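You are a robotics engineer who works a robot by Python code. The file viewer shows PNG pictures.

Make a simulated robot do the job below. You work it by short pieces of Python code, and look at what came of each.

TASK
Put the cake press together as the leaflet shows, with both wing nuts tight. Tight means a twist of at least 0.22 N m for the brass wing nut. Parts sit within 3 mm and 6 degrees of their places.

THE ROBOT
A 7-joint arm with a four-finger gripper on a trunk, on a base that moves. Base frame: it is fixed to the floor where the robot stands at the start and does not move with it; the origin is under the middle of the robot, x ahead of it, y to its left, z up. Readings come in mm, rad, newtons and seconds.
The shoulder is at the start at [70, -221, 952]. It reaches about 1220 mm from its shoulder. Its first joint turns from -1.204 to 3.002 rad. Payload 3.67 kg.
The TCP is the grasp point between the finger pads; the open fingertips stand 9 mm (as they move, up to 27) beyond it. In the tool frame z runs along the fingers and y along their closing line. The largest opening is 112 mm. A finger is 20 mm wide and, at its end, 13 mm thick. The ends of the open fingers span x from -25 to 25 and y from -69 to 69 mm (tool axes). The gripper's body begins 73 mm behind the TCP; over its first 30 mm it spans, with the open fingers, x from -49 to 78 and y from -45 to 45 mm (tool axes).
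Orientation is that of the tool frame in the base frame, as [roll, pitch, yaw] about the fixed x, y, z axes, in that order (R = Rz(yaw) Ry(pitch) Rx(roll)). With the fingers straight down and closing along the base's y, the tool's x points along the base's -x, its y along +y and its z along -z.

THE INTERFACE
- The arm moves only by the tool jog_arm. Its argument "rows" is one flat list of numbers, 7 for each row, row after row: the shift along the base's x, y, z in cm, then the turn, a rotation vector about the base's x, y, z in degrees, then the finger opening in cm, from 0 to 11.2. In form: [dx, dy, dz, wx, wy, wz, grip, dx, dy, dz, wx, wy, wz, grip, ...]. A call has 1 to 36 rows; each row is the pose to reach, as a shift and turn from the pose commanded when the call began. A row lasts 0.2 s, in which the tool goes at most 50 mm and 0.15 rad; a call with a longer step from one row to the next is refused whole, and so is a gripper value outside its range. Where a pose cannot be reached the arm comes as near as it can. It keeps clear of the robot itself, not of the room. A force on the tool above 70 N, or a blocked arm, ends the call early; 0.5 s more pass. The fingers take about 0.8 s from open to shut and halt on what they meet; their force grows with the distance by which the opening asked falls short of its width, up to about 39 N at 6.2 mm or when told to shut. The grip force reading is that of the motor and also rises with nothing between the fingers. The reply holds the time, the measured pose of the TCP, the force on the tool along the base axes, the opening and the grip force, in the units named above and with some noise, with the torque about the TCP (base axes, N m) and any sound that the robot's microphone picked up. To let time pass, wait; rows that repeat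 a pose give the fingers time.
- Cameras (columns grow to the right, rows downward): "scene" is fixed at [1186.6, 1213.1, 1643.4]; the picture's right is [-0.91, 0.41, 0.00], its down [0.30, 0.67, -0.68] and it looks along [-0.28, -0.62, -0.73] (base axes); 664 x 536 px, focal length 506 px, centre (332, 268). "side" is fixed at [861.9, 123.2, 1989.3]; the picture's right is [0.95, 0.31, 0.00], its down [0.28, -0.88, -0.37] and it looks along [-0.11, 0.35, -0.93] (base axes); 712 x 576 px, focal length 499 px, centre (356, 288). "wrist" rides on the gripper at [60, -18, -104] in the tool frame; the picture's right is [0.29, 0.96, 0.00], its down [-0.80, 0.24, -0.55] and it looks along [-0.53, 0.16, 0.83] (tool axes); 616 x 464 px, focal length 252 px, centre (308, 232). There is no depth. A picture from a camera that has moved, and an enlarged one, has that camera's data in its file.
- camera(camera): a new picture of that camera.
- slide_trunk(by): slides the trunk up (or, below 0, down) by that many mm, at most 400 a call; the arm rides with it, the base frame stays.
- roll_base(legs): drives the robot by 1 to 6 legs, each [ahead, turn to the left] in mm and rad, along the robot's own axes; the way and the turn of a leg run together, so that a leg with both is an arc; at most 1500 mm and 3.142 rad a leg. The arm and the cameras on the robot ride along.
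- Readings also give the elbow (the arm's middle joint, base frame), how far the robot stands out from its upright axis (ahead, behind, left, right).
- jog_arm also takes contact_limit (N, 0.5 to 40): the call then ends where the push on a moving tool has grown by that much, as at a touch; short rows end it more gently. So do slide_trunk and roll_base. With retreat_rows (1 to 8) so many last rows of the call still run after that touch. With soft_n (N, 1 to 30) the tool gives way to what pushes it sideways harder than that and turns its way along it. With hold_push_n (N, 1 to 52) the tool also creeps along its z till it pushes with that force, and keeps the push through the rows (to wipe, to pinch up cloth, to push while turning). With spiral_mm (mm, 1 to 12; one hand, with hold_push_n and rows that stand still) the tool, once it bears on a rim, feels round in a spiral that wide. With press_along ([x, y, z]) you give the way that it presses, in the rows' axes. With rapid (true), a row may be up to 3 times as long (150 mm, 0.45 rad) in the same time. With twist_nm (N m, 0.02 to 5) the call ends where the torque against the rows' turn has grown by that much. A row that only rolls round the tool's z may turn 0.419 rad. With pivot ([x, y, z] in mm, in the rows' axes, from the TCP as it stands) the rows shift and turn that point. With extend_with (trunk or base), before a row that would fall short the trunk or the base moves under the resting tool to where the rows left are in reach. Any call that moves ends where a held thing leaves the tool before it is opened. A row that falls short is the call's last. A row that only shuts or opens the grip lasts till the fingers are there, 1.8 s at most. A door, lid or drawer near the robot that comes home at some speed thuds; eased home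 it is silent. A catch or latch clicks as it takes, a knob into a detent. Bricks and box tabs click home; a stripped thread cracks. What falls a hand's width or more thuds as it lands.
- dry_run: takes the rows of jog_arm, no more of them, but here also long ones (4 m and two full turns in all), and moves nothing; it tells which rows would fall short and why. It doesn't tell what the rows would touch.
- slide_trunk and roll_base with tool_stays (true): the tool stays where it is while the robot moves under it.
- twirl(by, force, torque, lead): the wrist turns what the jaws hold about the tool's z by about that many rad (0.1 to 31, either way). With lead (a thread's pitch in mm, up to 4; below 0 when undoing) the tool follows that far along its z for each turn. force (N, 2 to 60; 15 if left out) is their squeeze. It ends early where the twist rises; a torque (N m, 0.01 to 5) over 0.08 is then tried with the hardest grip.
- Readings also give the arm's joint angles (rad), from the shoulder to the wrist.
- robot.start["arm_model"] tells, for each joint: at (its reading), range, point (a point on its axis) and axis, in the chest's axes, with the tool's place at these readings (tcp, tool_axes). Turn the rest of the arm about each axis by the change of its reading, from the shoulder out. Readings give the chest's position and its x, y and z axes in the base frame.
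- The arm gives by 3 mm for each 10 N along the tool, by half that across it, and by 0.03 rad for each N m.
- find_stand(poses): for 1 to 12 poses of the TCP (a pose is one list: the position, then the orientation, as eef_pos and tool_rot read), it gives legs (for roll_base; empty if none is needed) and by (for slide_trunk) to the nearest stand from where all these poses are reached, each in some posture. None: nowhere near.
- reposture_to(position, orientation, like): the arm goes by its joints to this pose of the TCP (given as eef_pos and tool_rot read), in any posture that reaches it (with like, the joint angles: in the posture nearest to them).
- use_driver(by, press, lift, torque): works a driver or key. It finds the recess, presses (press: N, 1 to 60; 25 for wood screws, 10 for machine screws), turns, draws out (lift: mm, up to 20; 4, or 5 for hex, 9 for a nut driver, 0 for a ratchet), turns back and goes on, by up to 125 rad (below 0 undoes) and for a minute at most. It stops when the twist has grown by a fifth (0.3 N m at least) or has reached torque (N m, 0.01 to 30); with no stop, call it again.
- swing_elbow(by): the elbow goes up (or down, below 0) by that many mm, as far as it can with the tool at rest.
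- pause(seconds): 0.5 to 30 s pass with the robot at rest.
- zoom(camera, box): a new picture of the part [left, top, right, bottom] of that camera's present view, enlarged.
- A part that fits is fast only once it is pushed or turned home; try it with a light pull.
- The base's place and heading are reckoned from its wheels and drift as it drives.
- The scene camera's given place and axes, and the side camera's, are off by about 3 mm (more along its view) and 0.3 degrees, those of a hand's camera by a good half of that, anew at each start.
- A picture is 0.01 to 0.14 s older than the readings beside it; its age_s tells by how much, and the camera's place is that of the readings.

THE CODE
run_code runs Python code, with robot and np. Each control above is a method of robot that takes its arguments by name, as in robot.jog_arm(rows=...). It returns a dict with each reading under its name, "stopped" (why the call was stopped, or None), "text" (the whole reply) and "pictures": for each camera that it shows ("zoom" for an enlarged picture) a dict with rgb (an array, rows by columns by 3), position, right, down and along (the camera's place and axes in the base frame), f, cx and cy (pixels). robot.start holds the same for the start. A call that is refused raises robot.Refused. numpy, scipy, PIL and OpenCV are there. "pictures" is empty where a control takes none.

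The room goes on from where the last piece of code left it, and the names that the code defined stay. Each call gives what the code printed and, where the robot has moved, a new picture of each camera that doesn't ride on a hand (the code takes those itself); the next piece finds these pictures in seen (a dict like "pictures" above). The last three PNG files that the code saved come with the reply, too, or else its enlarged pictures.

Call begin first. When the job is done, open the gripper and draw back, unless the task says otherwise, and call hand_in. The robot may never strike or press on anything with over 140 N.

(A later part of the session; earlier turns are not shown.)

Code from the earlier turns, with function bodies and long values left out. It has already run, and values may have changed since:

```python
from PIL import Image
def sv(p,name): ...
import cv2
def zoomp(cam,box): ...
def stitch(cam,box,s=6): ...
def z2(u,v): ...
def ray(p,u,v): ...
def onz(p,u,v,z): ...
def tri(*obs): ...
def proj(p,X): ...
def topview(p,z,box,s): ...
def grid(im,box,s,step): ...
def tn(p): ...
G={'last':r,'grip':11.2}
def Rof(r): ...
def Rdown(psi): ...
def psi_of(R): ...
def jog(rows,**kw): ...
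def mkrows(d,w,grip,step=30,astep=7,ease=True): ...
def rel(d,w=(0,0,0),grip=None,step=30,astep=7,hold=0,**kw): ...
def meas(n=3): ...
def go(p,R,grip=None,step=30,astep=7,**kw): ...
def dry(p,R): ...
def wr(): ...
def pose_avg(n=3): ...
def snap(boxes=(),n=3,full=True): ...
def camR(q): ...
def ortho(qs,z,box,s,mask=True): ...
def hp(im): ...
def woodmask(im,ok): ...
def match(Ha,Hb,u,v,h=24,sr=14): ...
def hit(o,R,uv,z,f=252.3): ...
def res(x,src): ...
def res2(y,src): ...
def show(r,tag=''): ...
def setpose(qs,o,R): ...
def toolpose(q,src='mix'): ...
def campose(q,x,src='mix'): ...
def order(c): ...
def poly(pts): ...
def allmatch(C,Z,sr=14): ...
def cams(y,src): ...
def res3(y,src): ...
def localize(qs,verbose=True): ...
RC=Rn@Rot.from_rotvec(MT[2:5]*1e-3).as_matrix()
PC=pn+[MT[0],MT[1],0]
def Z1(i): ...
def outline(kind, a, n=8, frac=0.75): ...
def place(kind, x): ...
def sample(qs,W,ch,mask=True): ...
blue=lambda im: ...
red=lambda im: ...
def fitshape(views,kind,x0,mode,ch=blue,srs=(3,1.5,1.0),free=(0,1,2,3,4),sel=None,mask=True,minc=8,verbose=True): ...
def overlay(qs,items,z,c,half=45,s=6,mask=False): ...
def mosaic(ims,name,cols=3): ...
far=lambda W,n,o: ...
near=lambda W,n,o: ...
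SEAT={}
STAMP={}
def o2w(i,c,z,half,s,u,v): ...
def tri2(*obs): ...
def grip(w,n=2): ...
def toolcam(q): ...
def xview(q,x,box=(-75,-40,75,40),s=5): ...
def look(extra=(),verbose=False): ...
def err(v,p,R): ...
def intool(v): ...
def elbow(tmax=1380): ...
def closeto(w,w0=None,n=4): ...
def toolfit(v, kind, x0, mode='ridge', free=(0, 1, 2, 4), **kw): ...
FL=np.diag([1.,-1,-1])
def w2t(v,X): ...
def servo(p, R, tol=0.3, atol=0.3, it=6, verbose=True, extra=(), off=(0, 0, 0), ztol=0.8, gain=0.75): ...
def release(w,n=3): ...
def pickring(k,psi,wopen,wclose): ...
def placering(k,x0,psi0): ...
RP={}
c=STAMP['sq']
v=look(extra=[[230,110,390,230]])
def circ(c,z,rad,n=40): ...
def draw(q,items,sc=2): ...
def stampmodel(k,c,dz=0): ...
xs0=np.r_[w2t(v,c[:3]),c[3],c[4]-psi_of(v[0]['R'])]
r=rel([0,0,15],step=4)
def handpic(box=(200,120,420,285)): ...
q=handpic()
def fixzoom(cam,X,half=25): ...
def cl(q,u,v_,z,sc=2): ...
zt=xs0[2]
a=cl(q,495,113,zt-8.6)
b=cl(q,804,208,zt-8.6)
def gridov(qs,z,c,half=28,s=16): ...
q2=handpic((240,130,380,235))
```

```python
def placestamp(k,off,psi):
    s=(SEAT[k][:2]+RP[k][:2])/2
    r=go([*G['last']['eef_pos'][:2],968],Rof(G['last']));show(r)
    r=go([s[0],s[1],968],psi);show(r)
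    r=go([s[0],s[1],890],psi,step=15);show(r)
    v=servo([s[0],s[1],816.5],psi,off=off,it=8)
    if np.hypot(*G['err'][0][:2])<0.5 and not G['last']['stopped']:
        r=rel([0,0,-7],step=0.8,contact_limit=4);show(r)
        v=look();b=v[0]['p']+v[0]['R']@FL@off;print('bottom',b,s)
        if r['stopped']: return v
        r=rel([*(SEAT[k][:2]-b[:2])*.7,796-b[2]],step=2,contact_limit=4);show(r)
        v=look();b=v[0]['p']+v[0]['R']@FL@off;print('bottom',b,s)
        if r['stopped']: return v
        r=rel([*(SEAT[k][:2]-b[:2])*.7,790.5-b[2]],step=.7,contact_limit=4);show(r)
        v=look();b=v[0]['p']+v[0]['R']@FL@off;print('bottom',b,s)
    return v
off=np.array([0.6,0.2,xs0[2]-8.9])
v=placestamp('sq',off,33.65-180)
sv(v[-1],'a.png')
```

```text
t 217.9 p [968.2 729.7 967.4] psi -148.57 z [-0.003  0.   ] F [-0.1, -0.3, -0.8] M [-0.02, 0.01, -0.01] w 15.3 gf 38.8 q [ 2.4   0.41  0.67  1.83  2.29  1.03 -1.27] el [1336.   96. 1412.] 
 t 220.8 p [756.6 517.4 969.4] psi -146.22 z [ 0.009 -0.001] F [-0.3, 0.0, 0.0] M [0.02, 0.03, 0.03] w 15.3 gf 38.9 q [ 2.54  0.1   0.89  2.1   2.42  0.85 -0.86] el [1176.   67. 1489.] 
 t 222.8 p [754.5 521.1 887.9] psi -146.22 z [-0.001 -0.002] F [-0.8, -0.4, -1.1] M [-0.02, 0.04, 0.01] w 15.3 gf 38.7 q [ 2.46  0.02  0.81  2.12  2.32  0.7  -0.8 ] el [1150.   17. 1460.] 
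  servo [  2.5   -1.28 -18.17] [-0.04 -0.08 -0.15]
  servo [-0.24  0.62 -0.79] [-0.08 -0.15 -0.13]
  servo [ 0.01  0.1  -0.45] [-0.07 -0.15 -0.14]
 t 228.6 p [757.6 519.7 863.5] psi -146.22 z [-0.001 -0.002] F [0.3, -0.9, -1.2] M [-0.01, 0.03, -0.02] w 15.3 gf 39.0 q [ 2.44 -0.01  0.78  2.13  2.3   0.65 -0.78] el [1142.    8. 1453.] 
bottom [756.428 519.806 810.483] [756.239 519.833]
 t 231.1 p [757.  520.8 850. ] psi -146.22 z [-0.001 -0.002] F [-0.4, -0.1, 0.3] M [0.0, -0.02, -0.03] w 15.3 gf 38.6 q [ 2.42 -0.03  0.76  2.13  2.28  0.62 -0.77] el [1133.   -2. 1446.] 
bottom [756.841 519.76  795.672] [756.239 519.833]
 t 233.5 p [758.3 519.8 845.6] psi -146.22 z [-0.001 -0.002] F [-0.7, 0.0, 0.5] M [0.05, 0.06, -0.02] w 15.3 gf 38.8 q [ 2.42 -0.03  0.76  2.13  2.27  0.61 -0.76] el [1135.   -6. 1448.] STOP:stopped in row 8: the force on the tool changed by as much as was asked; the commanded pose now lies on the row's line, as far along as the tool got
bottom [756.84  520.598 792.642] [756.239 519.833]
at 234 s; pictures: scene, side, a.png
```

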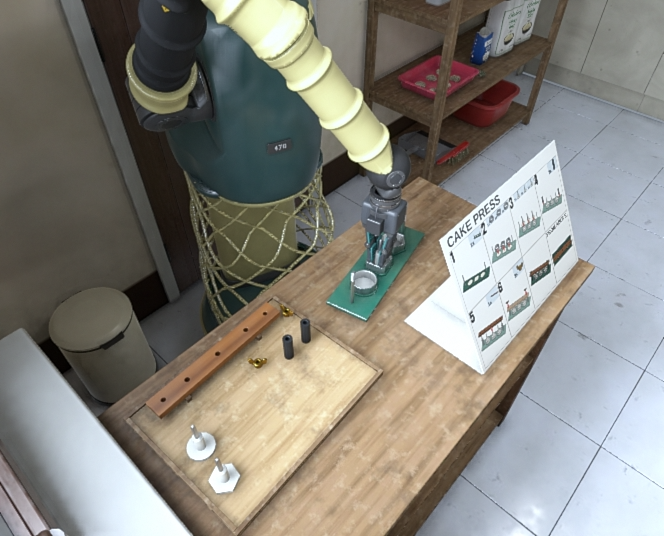

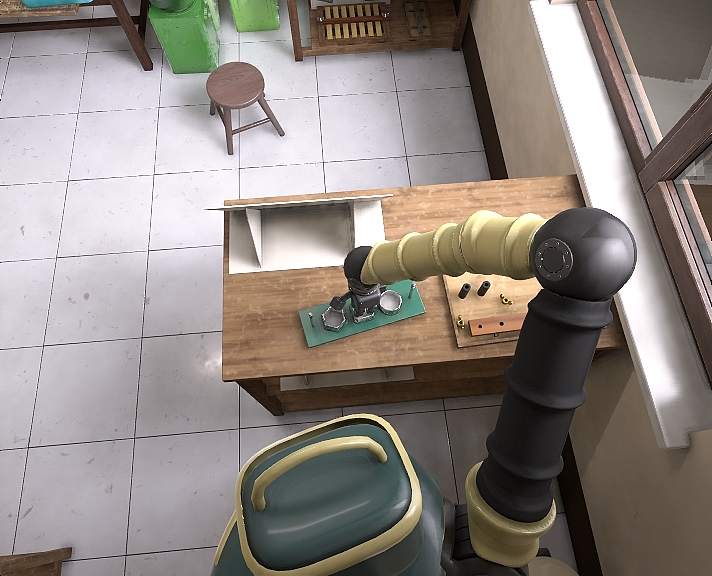

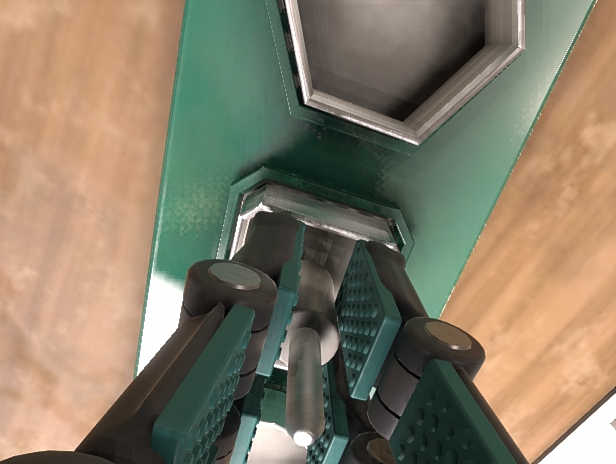

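```python
def centre_release(k,off,psi):
    s=SEAT[k]
    v=servo([s[0],s[1],793.1],psi,off=off,it=8,tol=0.3,ztol=0.6,atol=0.4,gain=0.7)
    show(G['last'])
    r=closeto(14,n=2);r=release(28);show(r)
    r=rel([0,0,25],step=6);show(r)
    v=look(extra=[[240,130,380,235]])
    return v
v=centre_release('sq',off,33.6-180)
s=SEAT['sq']
Image.fromarray(draw(v[-1],stampmodel('sq',[s[0],s[1],801.45,20.95,33.55]))).save('a.png')
```

```text
servo [-0.52 -0.98  0.45] [-0.06 -0.08 -0.18]
  servo [-0.14  0.06 -0.25] [-0.03 -0.09 -0.17]
 t 234.9 p [756.9 519.3 846.4] psi -146.22 z [-0.001 -0.002] F [-0.3, -0.6, -0.5] M [0.0, 0.01, 0.0] w 15.3 gf 39.3 q [ 2.42 -0.03  0.76  2.13  2.28  0.61 -0.76] el [1133.   -6. 1444.] 
 t 238.1 p [756.5 519.8 845.9] psi -146.22 z [-0.003 -0.003] F [-0.3, -0.6, 0.0] M [-0.01, -0.02, -0.01] w 28.6 gf 0.0 q [ 2.42 -0.03  0.76  2.13  2.27  0.61 -0.76] el [1136.   -5. 1447.] 
 t 239.9 p [756.2 518.9 871.4] psi -146.33 z [-0.001 -0.002] F [-0.2, 0.0, -0.6] M [0.02, -0.03, -0.02] w 28.6 gf 0.2 q [ 2.44  0.    0.8   2.13  2.29  0.66 -0.78] el [1150.    9. 1457.]
at 240 s; pictures: scene, side, a.png
```

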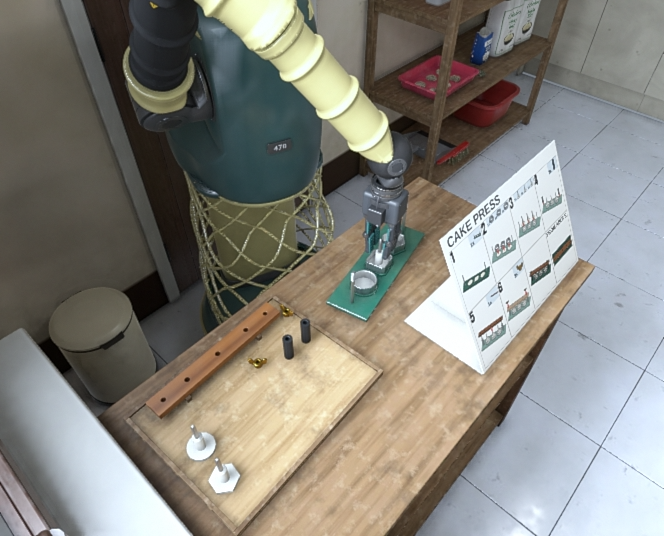

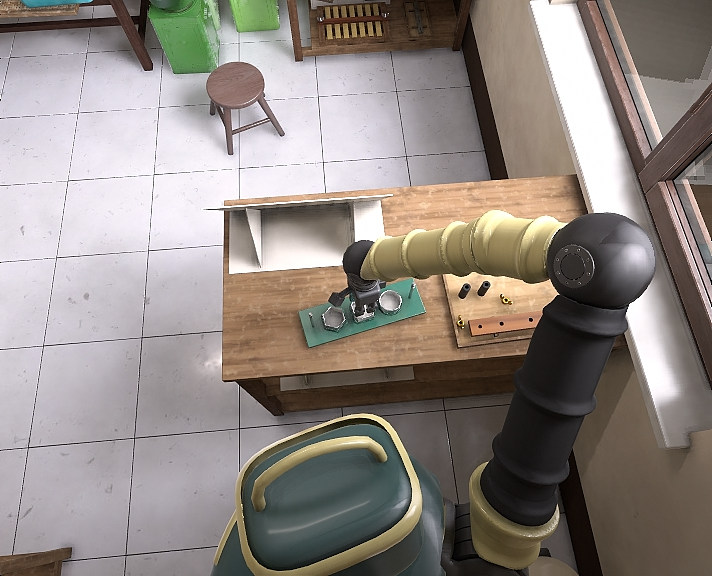

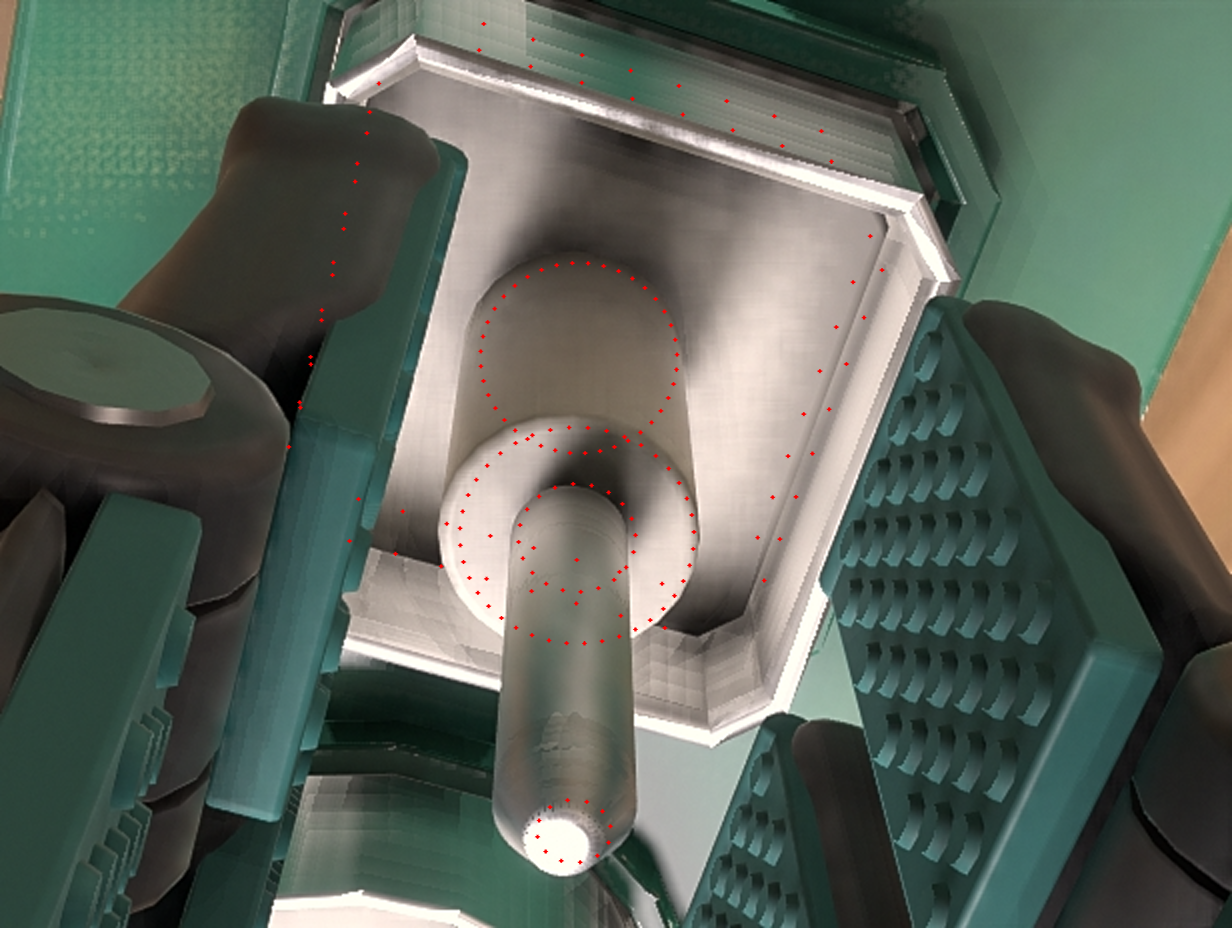

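```python
def stampmodel(k,c,dz=0):
    c=np.array(c,float);a=c.copy();b=c.copy();b[2]=c[2]-8.9
    return [place(k,a)[0],circ(c,c[2],9),circ(c,c[2]+34.8,8.7),circ(c,c[2]+34.8,4,20),circ(c,c[2]+73.8,2,12)]
def pickstamp(k,psi):
    c=STAMP[k]
    r=go([*G['last']['eef_pos'][:2],950],Rof(G['last']));show(r)
    r=go([1080,700,950],psi,grip=40);show(r);elbow(1330)
    r=go([c[0],c[1],950],psi);show(r);elbow()
    v=look(verbose=True);c=fitshape([v],k,c,'down',ch=blue,minc=15,free=(0,1,4),mask=False);print(STAMP[k])
    r=go([c[0],c[1],875],psi,grip=30,step=15);show(r)
    v=servo([c[0],c[1],843],psi,tol=.4,atol=.25,it=5,off=(0.4,.4,0))
    if G['last']['stopped']: return
    r=closeto(12);show(r)
    r=closeto(10,n=1);show(r)
    v=look()
    xs0=np.r_[w2t(v,c[:3]),c[3],c[4]-psi_of(v[0]['R'])];print(xs0)
    r=rel([0,0,15],step=4);show(r)
    q=handpic();q2=handpic((240,130,380,235))
    Image.fromarray(draw(q,stampmodel(k,xs0))).save('a.png')
    mosaic([gridov([q,q2],xs0[2],(5,0)),gridov([q],xs0[2]+34.8,(0,0),14,32)],'b.png',2)
    return xs0
xs0=pickstamp('rd',-146.5)
```

```text
t 241.6 p [758.  520.  951.6] psi -146.33 z [-0.004 -0.001] F [0.3, 0.2, 0.2] M [0.02, 0.02, 0.04] w 28.6 gf 0.0 q [ 2.51  0.1   0.88  2.11  2.38  0.82 -0.84] el [1180.   58. 1483.] 
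 t 245.1 p [1078.5  700.3  947.9] psi -146.22 z [-0.003 -0.003] F [-0.7, 0.4, 0.9] M [-0.01, 0.01, 0.0] w 40.3 gf 0.1 q [ 2.46  0.58  0.55  1.93  2.2   1.02 -1.38] el [1396.  171. 1402.] 
elbow [1396.  171. 1402.] [1260.  127. 1491.] None
 t 249.3 p [1246.2  761.3  951.9] psi -146.22 z [0.003 0.003] F [-0.5, -0.2, -0.5] M [0.02, -0.02, 0.02] w 40.3 gf 0.0 q [ 2.53  0.55  0.22  1.72  2.42  0.97 -1.83] el [1387.  187. 1422.] 
elbow [1387.  187. 1422.] [1290.  129. 1470.] None
loc n 74 d [ 0.29 -0.29  0.82 -0.06  0.09 -0.76] res 0.06
rd [1245.69  762.8   798.21   24.53    0.  ] n 45 res 0.10
[1245.733  762.799  798.209   24.534    0.   ]
 t 253.0 p [1246.9  763.7  875.4] psi -146.79 z [ 0.004 -0.001] F [0.3, -0.1, 0.3] M [-0.01, -0.03, 0.01] w 30.2 gf 0.1 q [ 2.45  0.44  0.1   1.74  2.55  0.79 -1.92] el [1361.  132. 1413.] 
  servo [ -1.45   0.31 -32.42] [0.03 0.14 0.23]
  servo [ 1.09 -0.22  0.21] [0.01 0.17 0.24]
  servo [0.5  0.34 0.08] [ 0.04  0.07 -0.26]
  servo [ 0.11  0.14 -0.61] [ 0.01  0.11 -0.22]
 t 260.4 p [1246.7  762.6  842.2] psi -146.68 z [-0.001 -0.001] F [0.3, 0.7, 0.3] M [0.0, 0.03, 0.01] w 15.6 gf 16.6 q [ 2.4   0.49  0.15  1.73  2.45  0.78 -1.86] el [1386.  127. 1388.] 
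 t 261.2 p [1246.3  762.6  842.1] psi -146.68 z [-0.001 -0.001] F [-0.2, 0.2, 0.1] M [0.01, -0.04, 0.0] w 15.1 gf 21.9 q [ 2.4   0.49  0.15  1.73  2.45  0.78 -1.86] el [1387.  127. 1388.] 
[  0.268   0.949 -44.456  24.534 146.636]
 t 263.2 p [1246.9  762.7  857.2] psi -146.68 z [-0.001 -0.002] F [-0.3, -0.5, -1.1] M [0.03, -0.02, 0.0] w 15.1 gf 21.5 q [ 2.42  0.49  0.15  1.74  2.46  0.79 -1.87] el [1382.  135. 1399.]
at 263 s; pictures: scene, side, a.png, b.png
```

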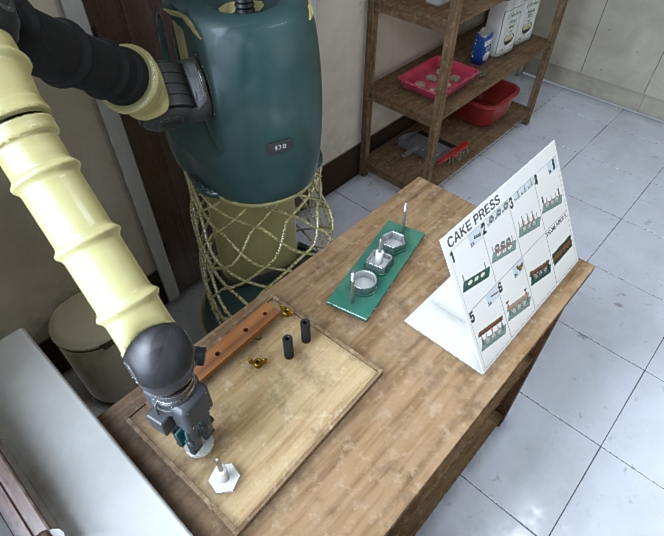

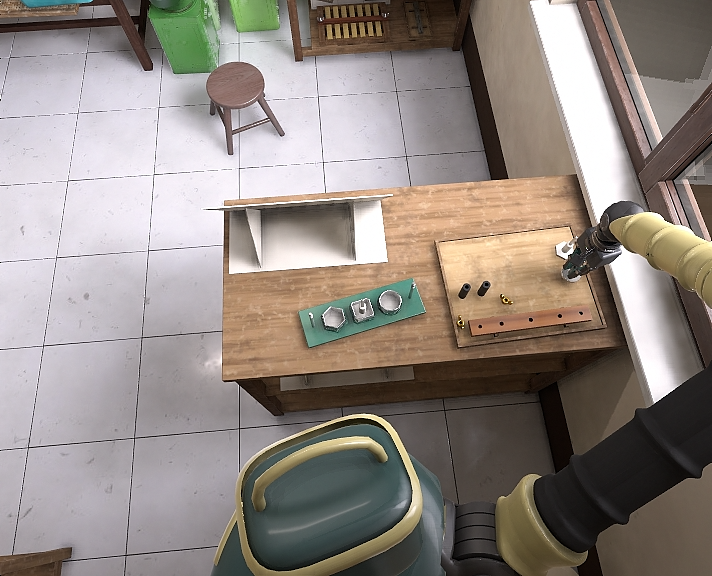

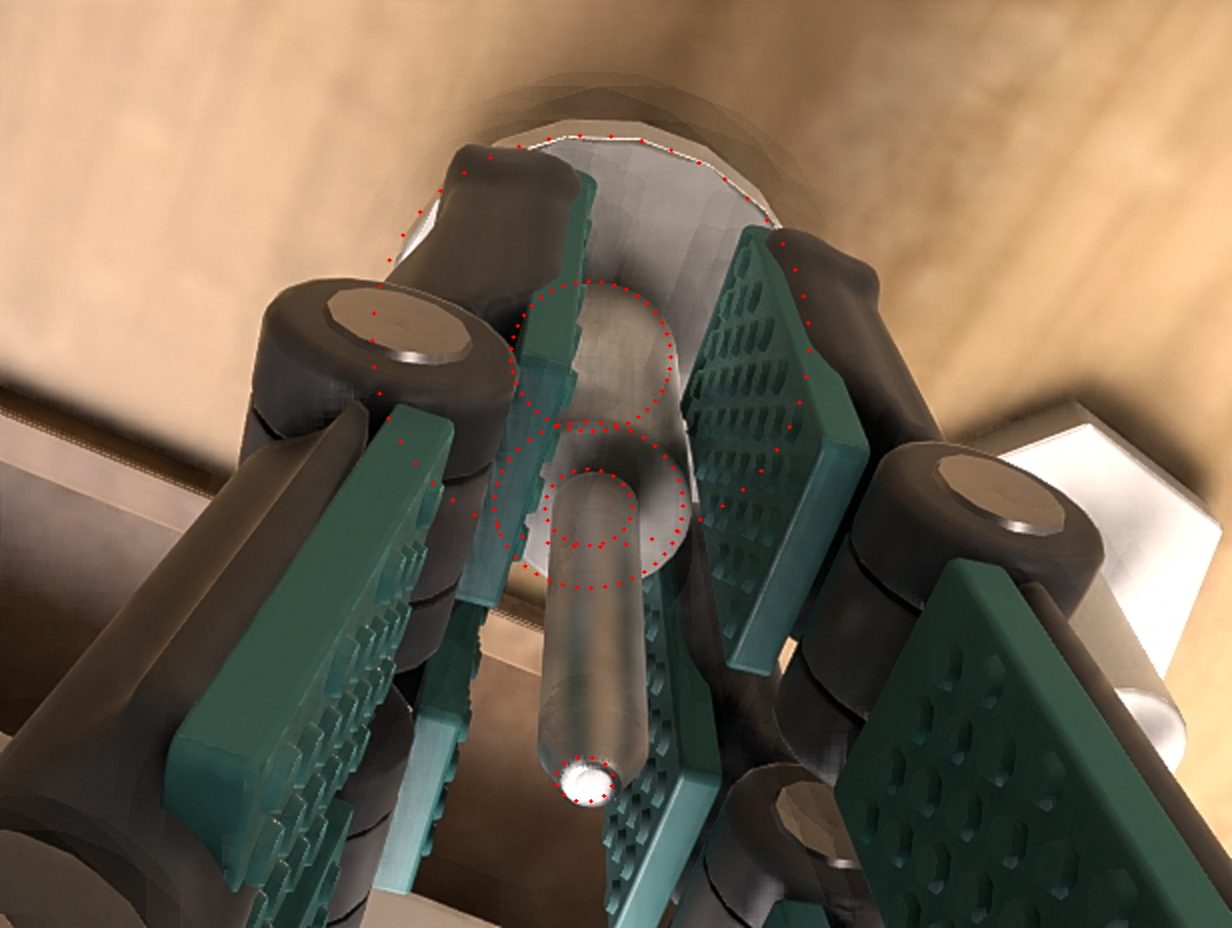

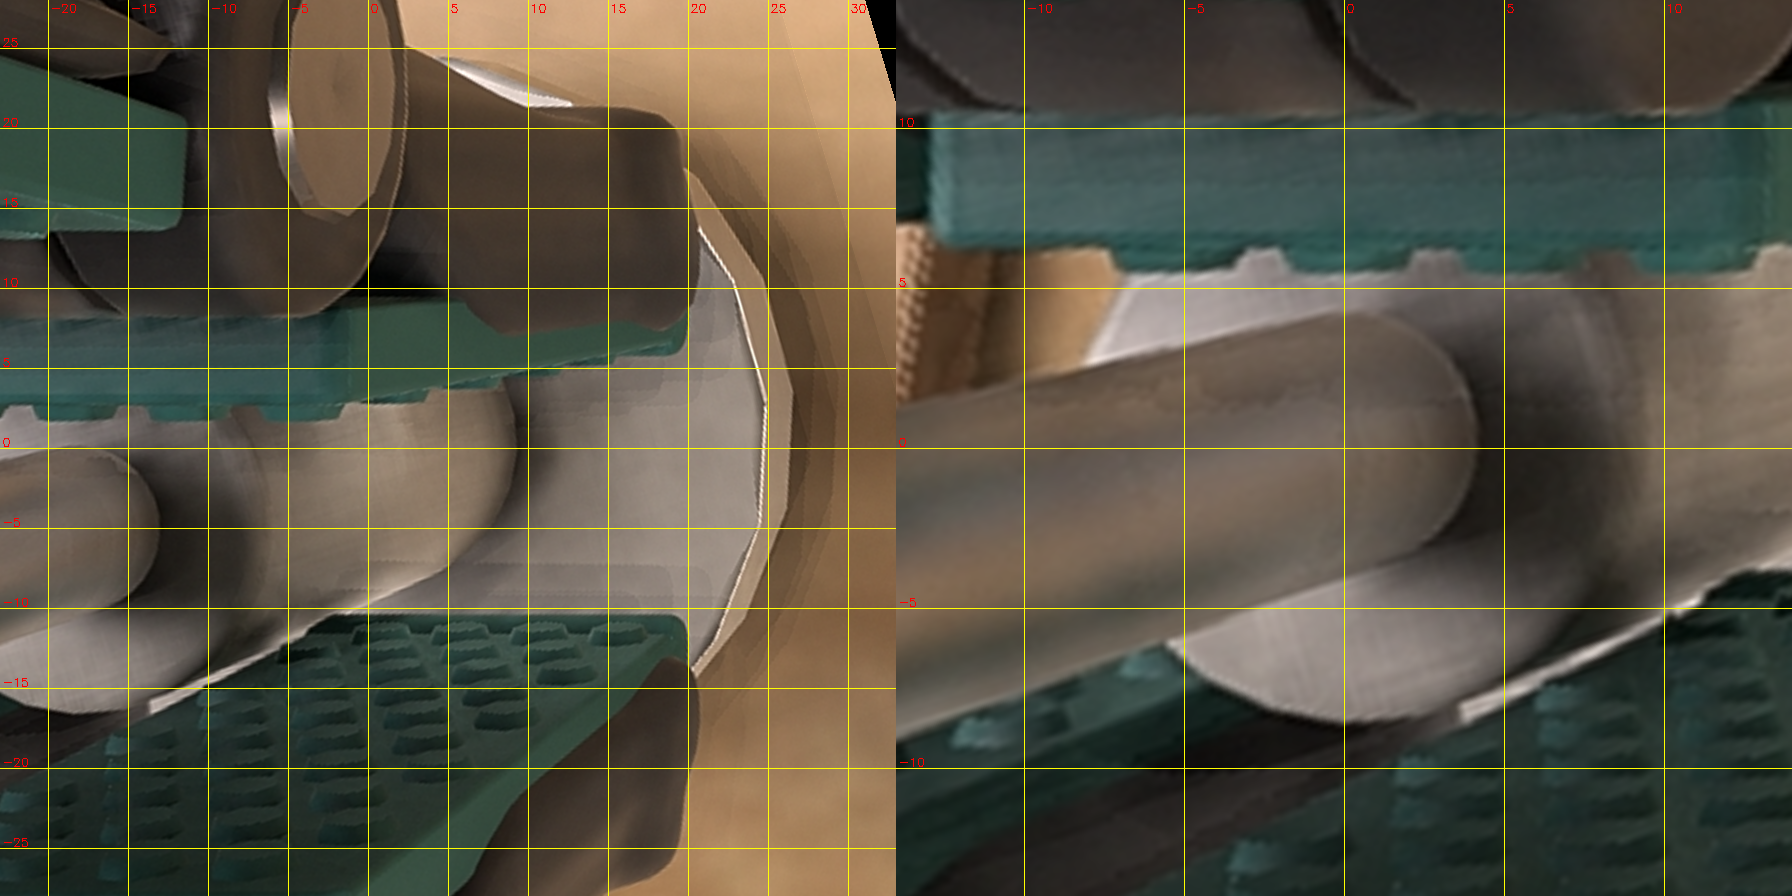

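```python
off=np.array([0.2,0.2,xs0[2]-8.9])
v=placestamp('rd',off,-146.5)
b=v[0]['p']+v[0]['R']@FL@off
if b[2]<793.6:
    v=centre_release('rd',off,-146.5)
    s=SEAT['rd']
    Image.fromarray(draw(v[-1],stampmodel('rd',[s[0],s[1],801.45,24.5,33.55]))).save('a.png')
else: sv(v[-1],'a.png')
```

```text
t 264.9 p [1245.8  764.5  969.3] psi -146.68 z [-0.001 -0.002] F [0.2, 0.2, -0.9] M [0.02, 0.03, 0.0] w 15.1 gf 22.4 q [ 2.55  0.54  0.21  1.71  2.46  0.99 -1.86] el [1380.  190. 1430.] 
 t 269.1 p [819.5 560.7 969.3] psi -146.68 z [-0.002 -0.001] F [-0.2, -0.4, -0.3] M [-0.02, 0.0, 0.01] w 15.1 gf 21.7 q [ 2.57  0.16  0.75  2.1   2.46  0.82 -1.03] el [1204.   95. 1497.] 
 t 271.0 p [817.  559.5 889.4] psi -146.05 z [-0.003 -0.005] F [0.9, -0.2, -0.5] M [-0.02, 0.02, 0.01] w 15.1 gf 22.1 q [ 2.49  0.08  0.69  2.13  2.37  0.67 -0.97] el [1180.   40. 1470.] 
  servo [  2.     1.87 -19.45] [ 0.11 -0.11 -0.37]
  servo [-0.4  -1.    0.11] [ 0.08 -0.16 -0.41]
  servo [-0.13 -0.43  0.25] [-0.4   0.15  0.1 ]
  servo [ 0.16  0.58 -0.37] [ 0.1  -0.12  0.12]
  servo [-0.34  0.15  0.4 ] [ 0.07 -0.17  0.1 ]
  servo [-0.29  0.18  0.38] [ 0.1  -0.15  0.1 ]
  servo [ 0.47 -0.37 -0.32] [ 0.07 -0.12  0.11]
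  servo [ 0.48 -0.37 -0.36] [ 0.07 -0.12  0.09]
  servo [-1.17  0.15  0.17] [ 0.07 -0.14  0.11]
at 279 s; pictures: scene, side, a.png
```

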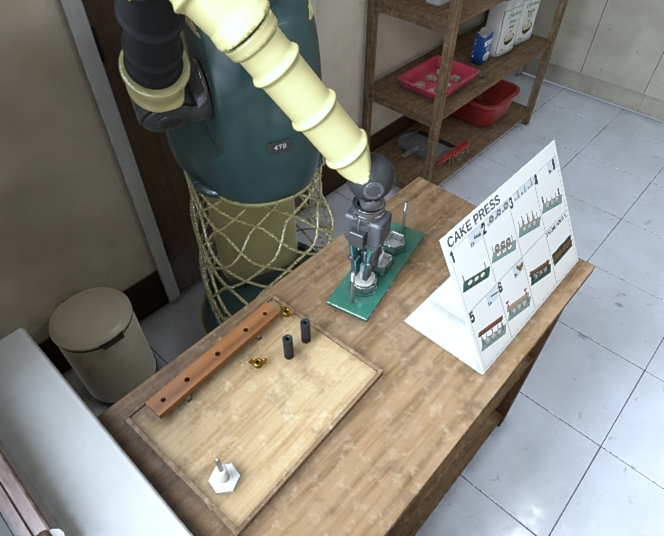

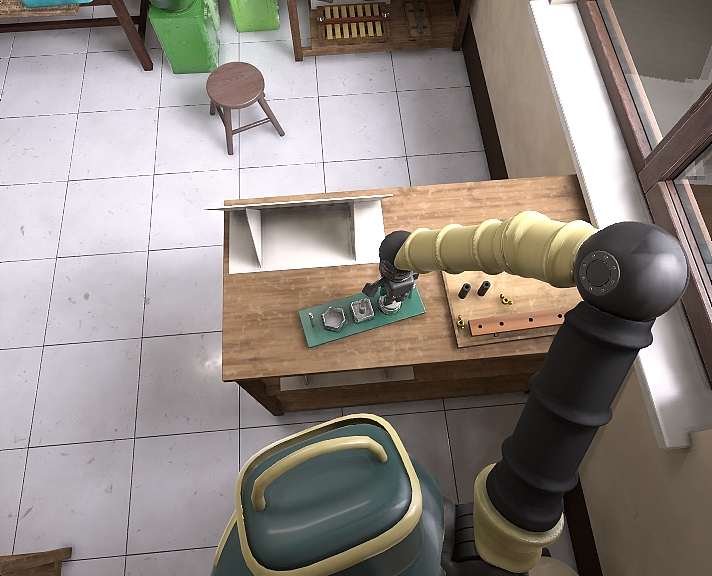

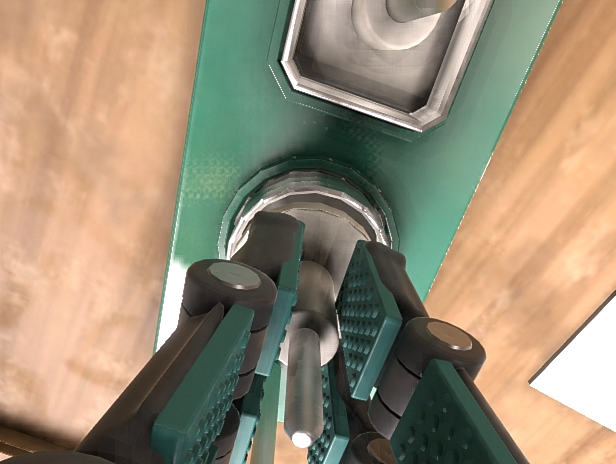

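```python
def lowerstamp(k,off,psi):
    s=(SEAT[k][:2]+RP[k][:2])/2
    v=servo([s[0],s[1],816.5],psi,off=off,it=10,tol=0.45)
    if np.hypot(*G['err'][0][:2])<0.5 and not G['last']['stopped']:
        r=rel([0,0,-7],step=0.8,contact_limit=4);show(r)
        v=look();b=v[0]['p']+v[0]['R']@FL@off;print('bottom',b,s)
        if r['stopped']: return v
        r=rel([*(SEAT[k][:2]-b[:2])*.7,796-b[2]],step=2,contact_limit=4);show(r)
        v=look();b=v[0]['p']+v[0]['R']@FL@off;print('bottom',b,s)
        if r['stopped']: return v
        r=rel([*(SEAT[k][:2]-b[:2])*.7,790.5-b[2]],step=.7,contact_limit=4);show(r)
        v=look();b=v[0]['p']+v[0]['R']@FL@off;print('bottom',b,s)
    return v
def placestamp(k,off,psi):
    s=(SEAT[k][:2]+RP[k][:2])/2
    r=go([*G['last']['eef_pos'][:2],968],Rof(G['last']));show(r)
    r=go([s[0],s[1],968],psi);show(r)
    r=go([s[0],s[1],890],psi,step=15);show(r)
    return lowerstamp(k,off,psi)
def centre_release(k,off,psi):
    s=SEAT[k]
    v=servo([s[0],s[1],793.1],psi,off=off,it=10,tol=0.4,ztol=0.7,atol=0.5,gain=0.7)
    show(G['last'])
    if np.hypot(*G['err'][0][:2])>0.7: return v
    r=closeto(14,n=2);r=release(28);show(r)
    r=rel([0,0,25],step=6);show(r)
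    v=look(extra=[[240,130,380,235]])
    return v
v=lowerstamp('rd',off,-146.5)
b=v[0]['p']+v[0]['R']@FL@off
if b[2]<793.6:
    v=centre_release('rd',off,-146.5)
    s=SEAT['rd']
    Image.fromarray(draw(v[-1],stampmodel('rd',[s[0],s[1],801.45,24.5,33.55]))).save('a.png')
else: sv(v[-1],'a.png')
```

```text
servo [-1.2   0.14  0.17] [ 0.07 -0.14  0.11]
  servo [-0.02  0.42  0.62] [ 0.06 -0.16  0.11]
 t 283.1 p [818.6 559.5 862.2] psi -146.68 z [-0.003 -0.001] F [0.1, 0.8, -0.6] M [0.05, 0.0, 0.0] w 15.1 gf 22.1 q [ 2.46  0.05  0.65  2.13  2.35  0.62 -0.95] el [1169.   25. 1461.] 
bottom [817.982 559.707 809.102] [818.244 560.594]
 t 285.5 p [817.6 562.1 849.7] psi -146.68 z [-0.003 -0.001] F [-0.7, 0.0, 0.5] M [0.02, -0.04, 0.03] w 15.1 gf 21.7 q [ 2.44  0.04  0.64  2.12  2.34  0.6  -0.94] el [1166.   16. 1452.] 
bottom [817.851 561.043 796.2  ] [818.244 560.594]
 t 288.4 p [818.9 560.4 845.7] psi -146.68 z [-0.003 -0.001] F [0.1, -1.1, 1.1] M [-0.02, -0.01, -0.02] w 15.1 gf 21.6 q [ 2.44  0.03  0.64  2.13  2.33  0.59 -0.94] el [1166.   12. 1452.] STOP:stopped in row 11: the force on the tool changed by as much as was asked; the commanded pose now lies on the row's line, as far along as the tool got
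bottom [818.462 561.031 792.197] [818.244 560.594]
  servo [-0.43 -0.47  0.91] [ 0.02 -0.19  0.12]
  servo [-0.42 -0.47  0.92] [ 0.02 -0.19  0.12]
  servo [-0.2   0.17  0.9 ] [ 0.01 -0.12  0.1 ]
  servo [0.92 0.44 0.15] [ 0.08 -0.04  0.11]
  servo [ 0.41 -0.54 -0.51] [ 0.07 -0.16  0.11]
  servo [-0.34 -0.5   0.05] [ 0.1  -0.15  0.13]
  servo [-0.07  0.21 -0.56] [ 0.12 -0.15  0.12]
 t 294.3 p [818.5 560.2 846.9] psi -146.68 z [-0.002 -0.002] F [-0.9, 0.4, -0.4] M [-0.01, 0.0, 0.03] w 14.8 gf 21.4 q [ 2.44  0.03  0.64  2.13  2.33  0.59 -0.93] el [1165.   14. 1451.] 
 t 297.1 p [818.4 560.7 848.1] psi -146.68 z [-0.004 -0.003] F [0.9, -1.3, 0.1] M [-0.03, -0.03, -0.03] w 27.5 gf 0.1 q [ 2.44  0.04  0.64  2.13  2.33  0.59 -0.93] el [1169.   16. 1450.] 
 t 298.8 p [817.1 559.8 872.2] psi -146.68 z [-0.004 -0.003] F [0.4, 0.7, -0.3] M [0.0, -0.03, -0.04] w 27.5 gf 0.1 q [ 2.46  0.07  0.67  2.13  2.34  0.64 -0.94] el [1178.   29. 1461.]
at 299 s; pictures: scene, side, a.png
```

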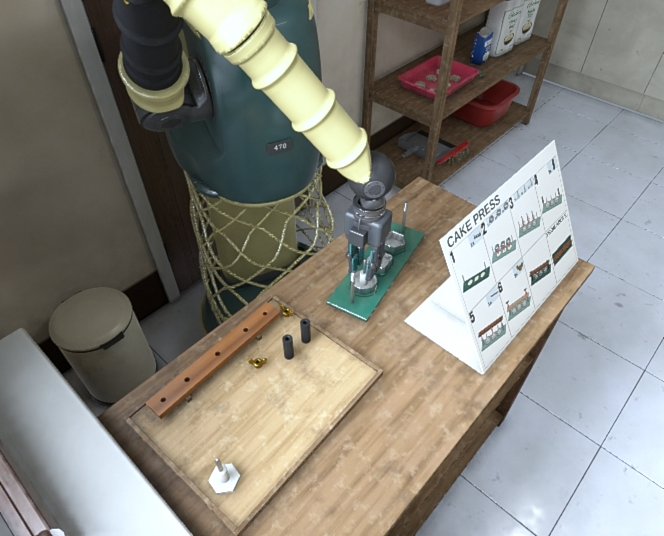

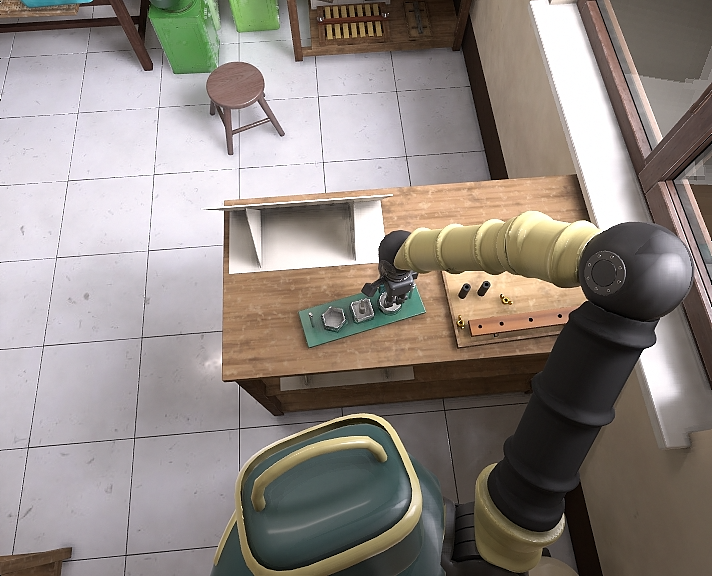

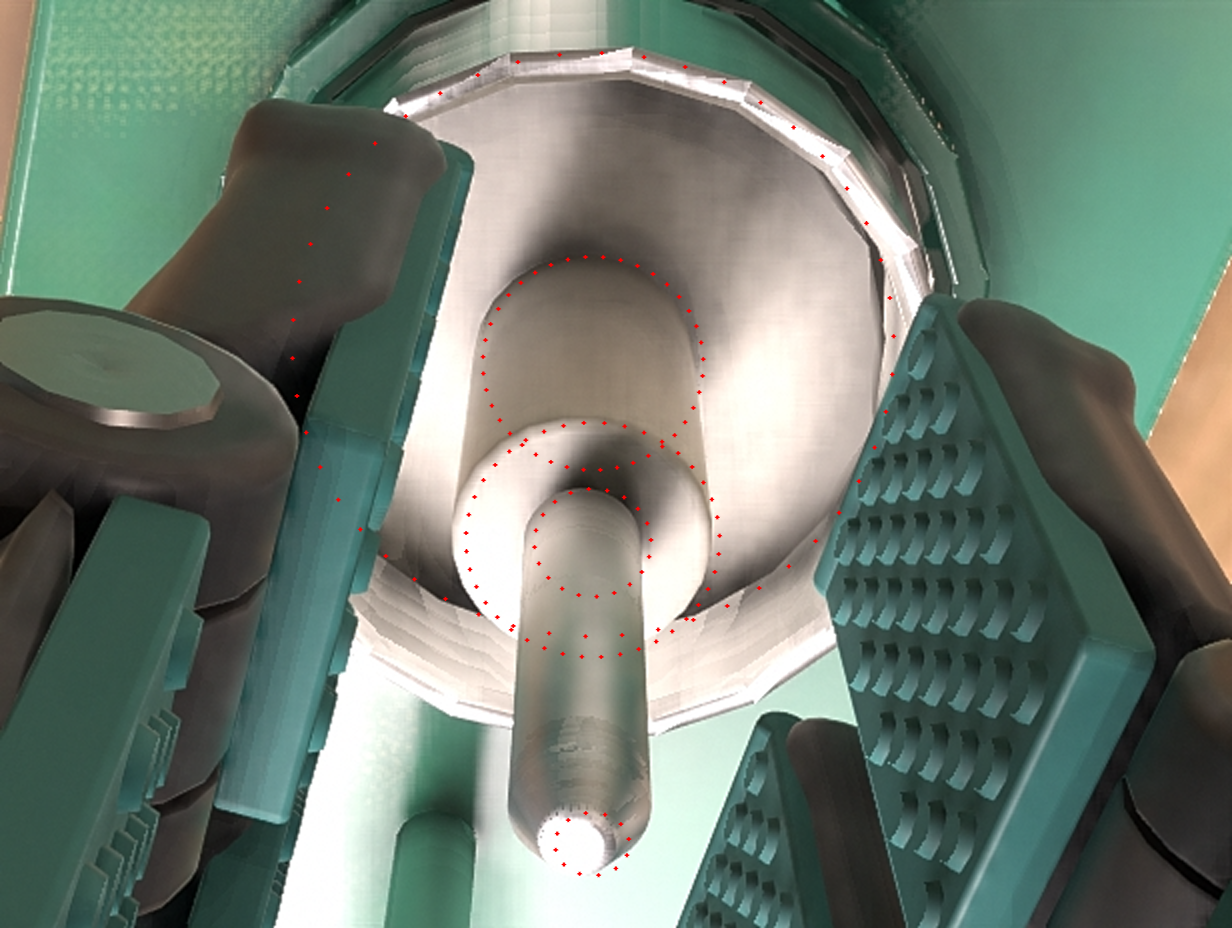

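```python
xs0=pickstamp('hex',-166.2)
```

```text
t 300.7 p [820.6 558.6 948.8] psi -146.68 z [ 0.004 -0.006] F [-0.5, -0.8, -0.7] M [-0.01, 0.0, 0.01] w 27.5 gf 0.1 q [ 2.55  0.15  0.74  2.11  2.43  0.8  -1.01] el [1202.   81. 1490.] 
 t 303.7 p [1078.6  701.   951.7] psi -166.10 z [-0.004  0.003] F [-0.6, 0.2, -0.7] M [-0.01, -0.01, 0.02] w 39.5 gf 0.1 q [ 2.54  0.46  0.41  1.93  2.35  0.91 -1.14] el [1344.  161. 1444.] 
elbow [1344.  161. 1444.] [1219.  116. 1504.] None
 t 307.3 p [1230.4  833.8  950.4] psi -166.10 z [-0.004  0.003] F [-0.8, -0.3, 0.1] M [-0.03, -0.02, 0.02] w 39.5 gf 0.0 q [ 2.4   0.5   0.3   1.53  2.47  1.03 -1.54] el [1383.  127. 1392.] 
elbow [1383.  127. 1392.] [1303.   82. 1433.] None
loc n 42 d [ 0.25 -0.13  0.23 -0.32 -0.66  0.27] res 0.05
hex [1226.77  832.38  798.07   22.53   13.9 ] n 45 res 0.08
[1226.787  832.43   798.073   22.532   13.808]
 t 310.8 p [1225.8  830.5  875.1] psi -166.16 z [-0.003  0.001] F [-0.1, 0.2, 0.4] M [0.02, 0.01, 0.05] w 29.8 gf 0.0 q [ 2.33  0.48  0.26  1.55  2.47  0.91 -1.53] el [1387.  100. 1368.] 
  servo [  0.33   1.98 -33.07] [-0.08 -0.21 -0.08]
  servo [-0.44 -1.26  0.88] [-0.11 -0.25 -0.07]
  servo [ 1.2  -0.19 -0.57] [0.15 0.13 0.4 ]
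  servo [ 0.1   0.08 -0.3 ] [ 0.14  0.14 -0.1 ]
 t 318.6 p [1225.9  832.8  843.8] psi -166.04 z [0.002 0.003] F [-0.2, 0.9, 0.7] M [0.01, 0.01, 0.03] w 15.2 gf 15.1 q [ 2.28  0.48  0.27  1.55  2.44  0.88 -1.51] el [1392.   87. 1348.] 
 t 319.6 p [1226.5  831.6  842.7] psi -166.04 z [0.003 0.001] F [0.0, 0.1, 1.8] M [0.0, -0.02, -0.04] w 15.2 gf 22.9 q [ 2.28  0.47  0.26  1.55  2.46  0.87 -1.52] el [1389.   83. 1352.] 
[  0.131  -0.164 -45.64   22.532 179.996]
 t 321.3 p [1226.6  831.6  858.5] psi -166.04 z [0.001 0.001] F [0.2, 0.1, 0.0] M [0.03, 0.0, 0.01] w 15.2 gf 23.0 q [ 2.3   0.48  0.26  1.55  2.46  0.89 -1.52] el [1387.   94. 1363.]
at 321 s; pictures: scene, side, a.png, b.png
```

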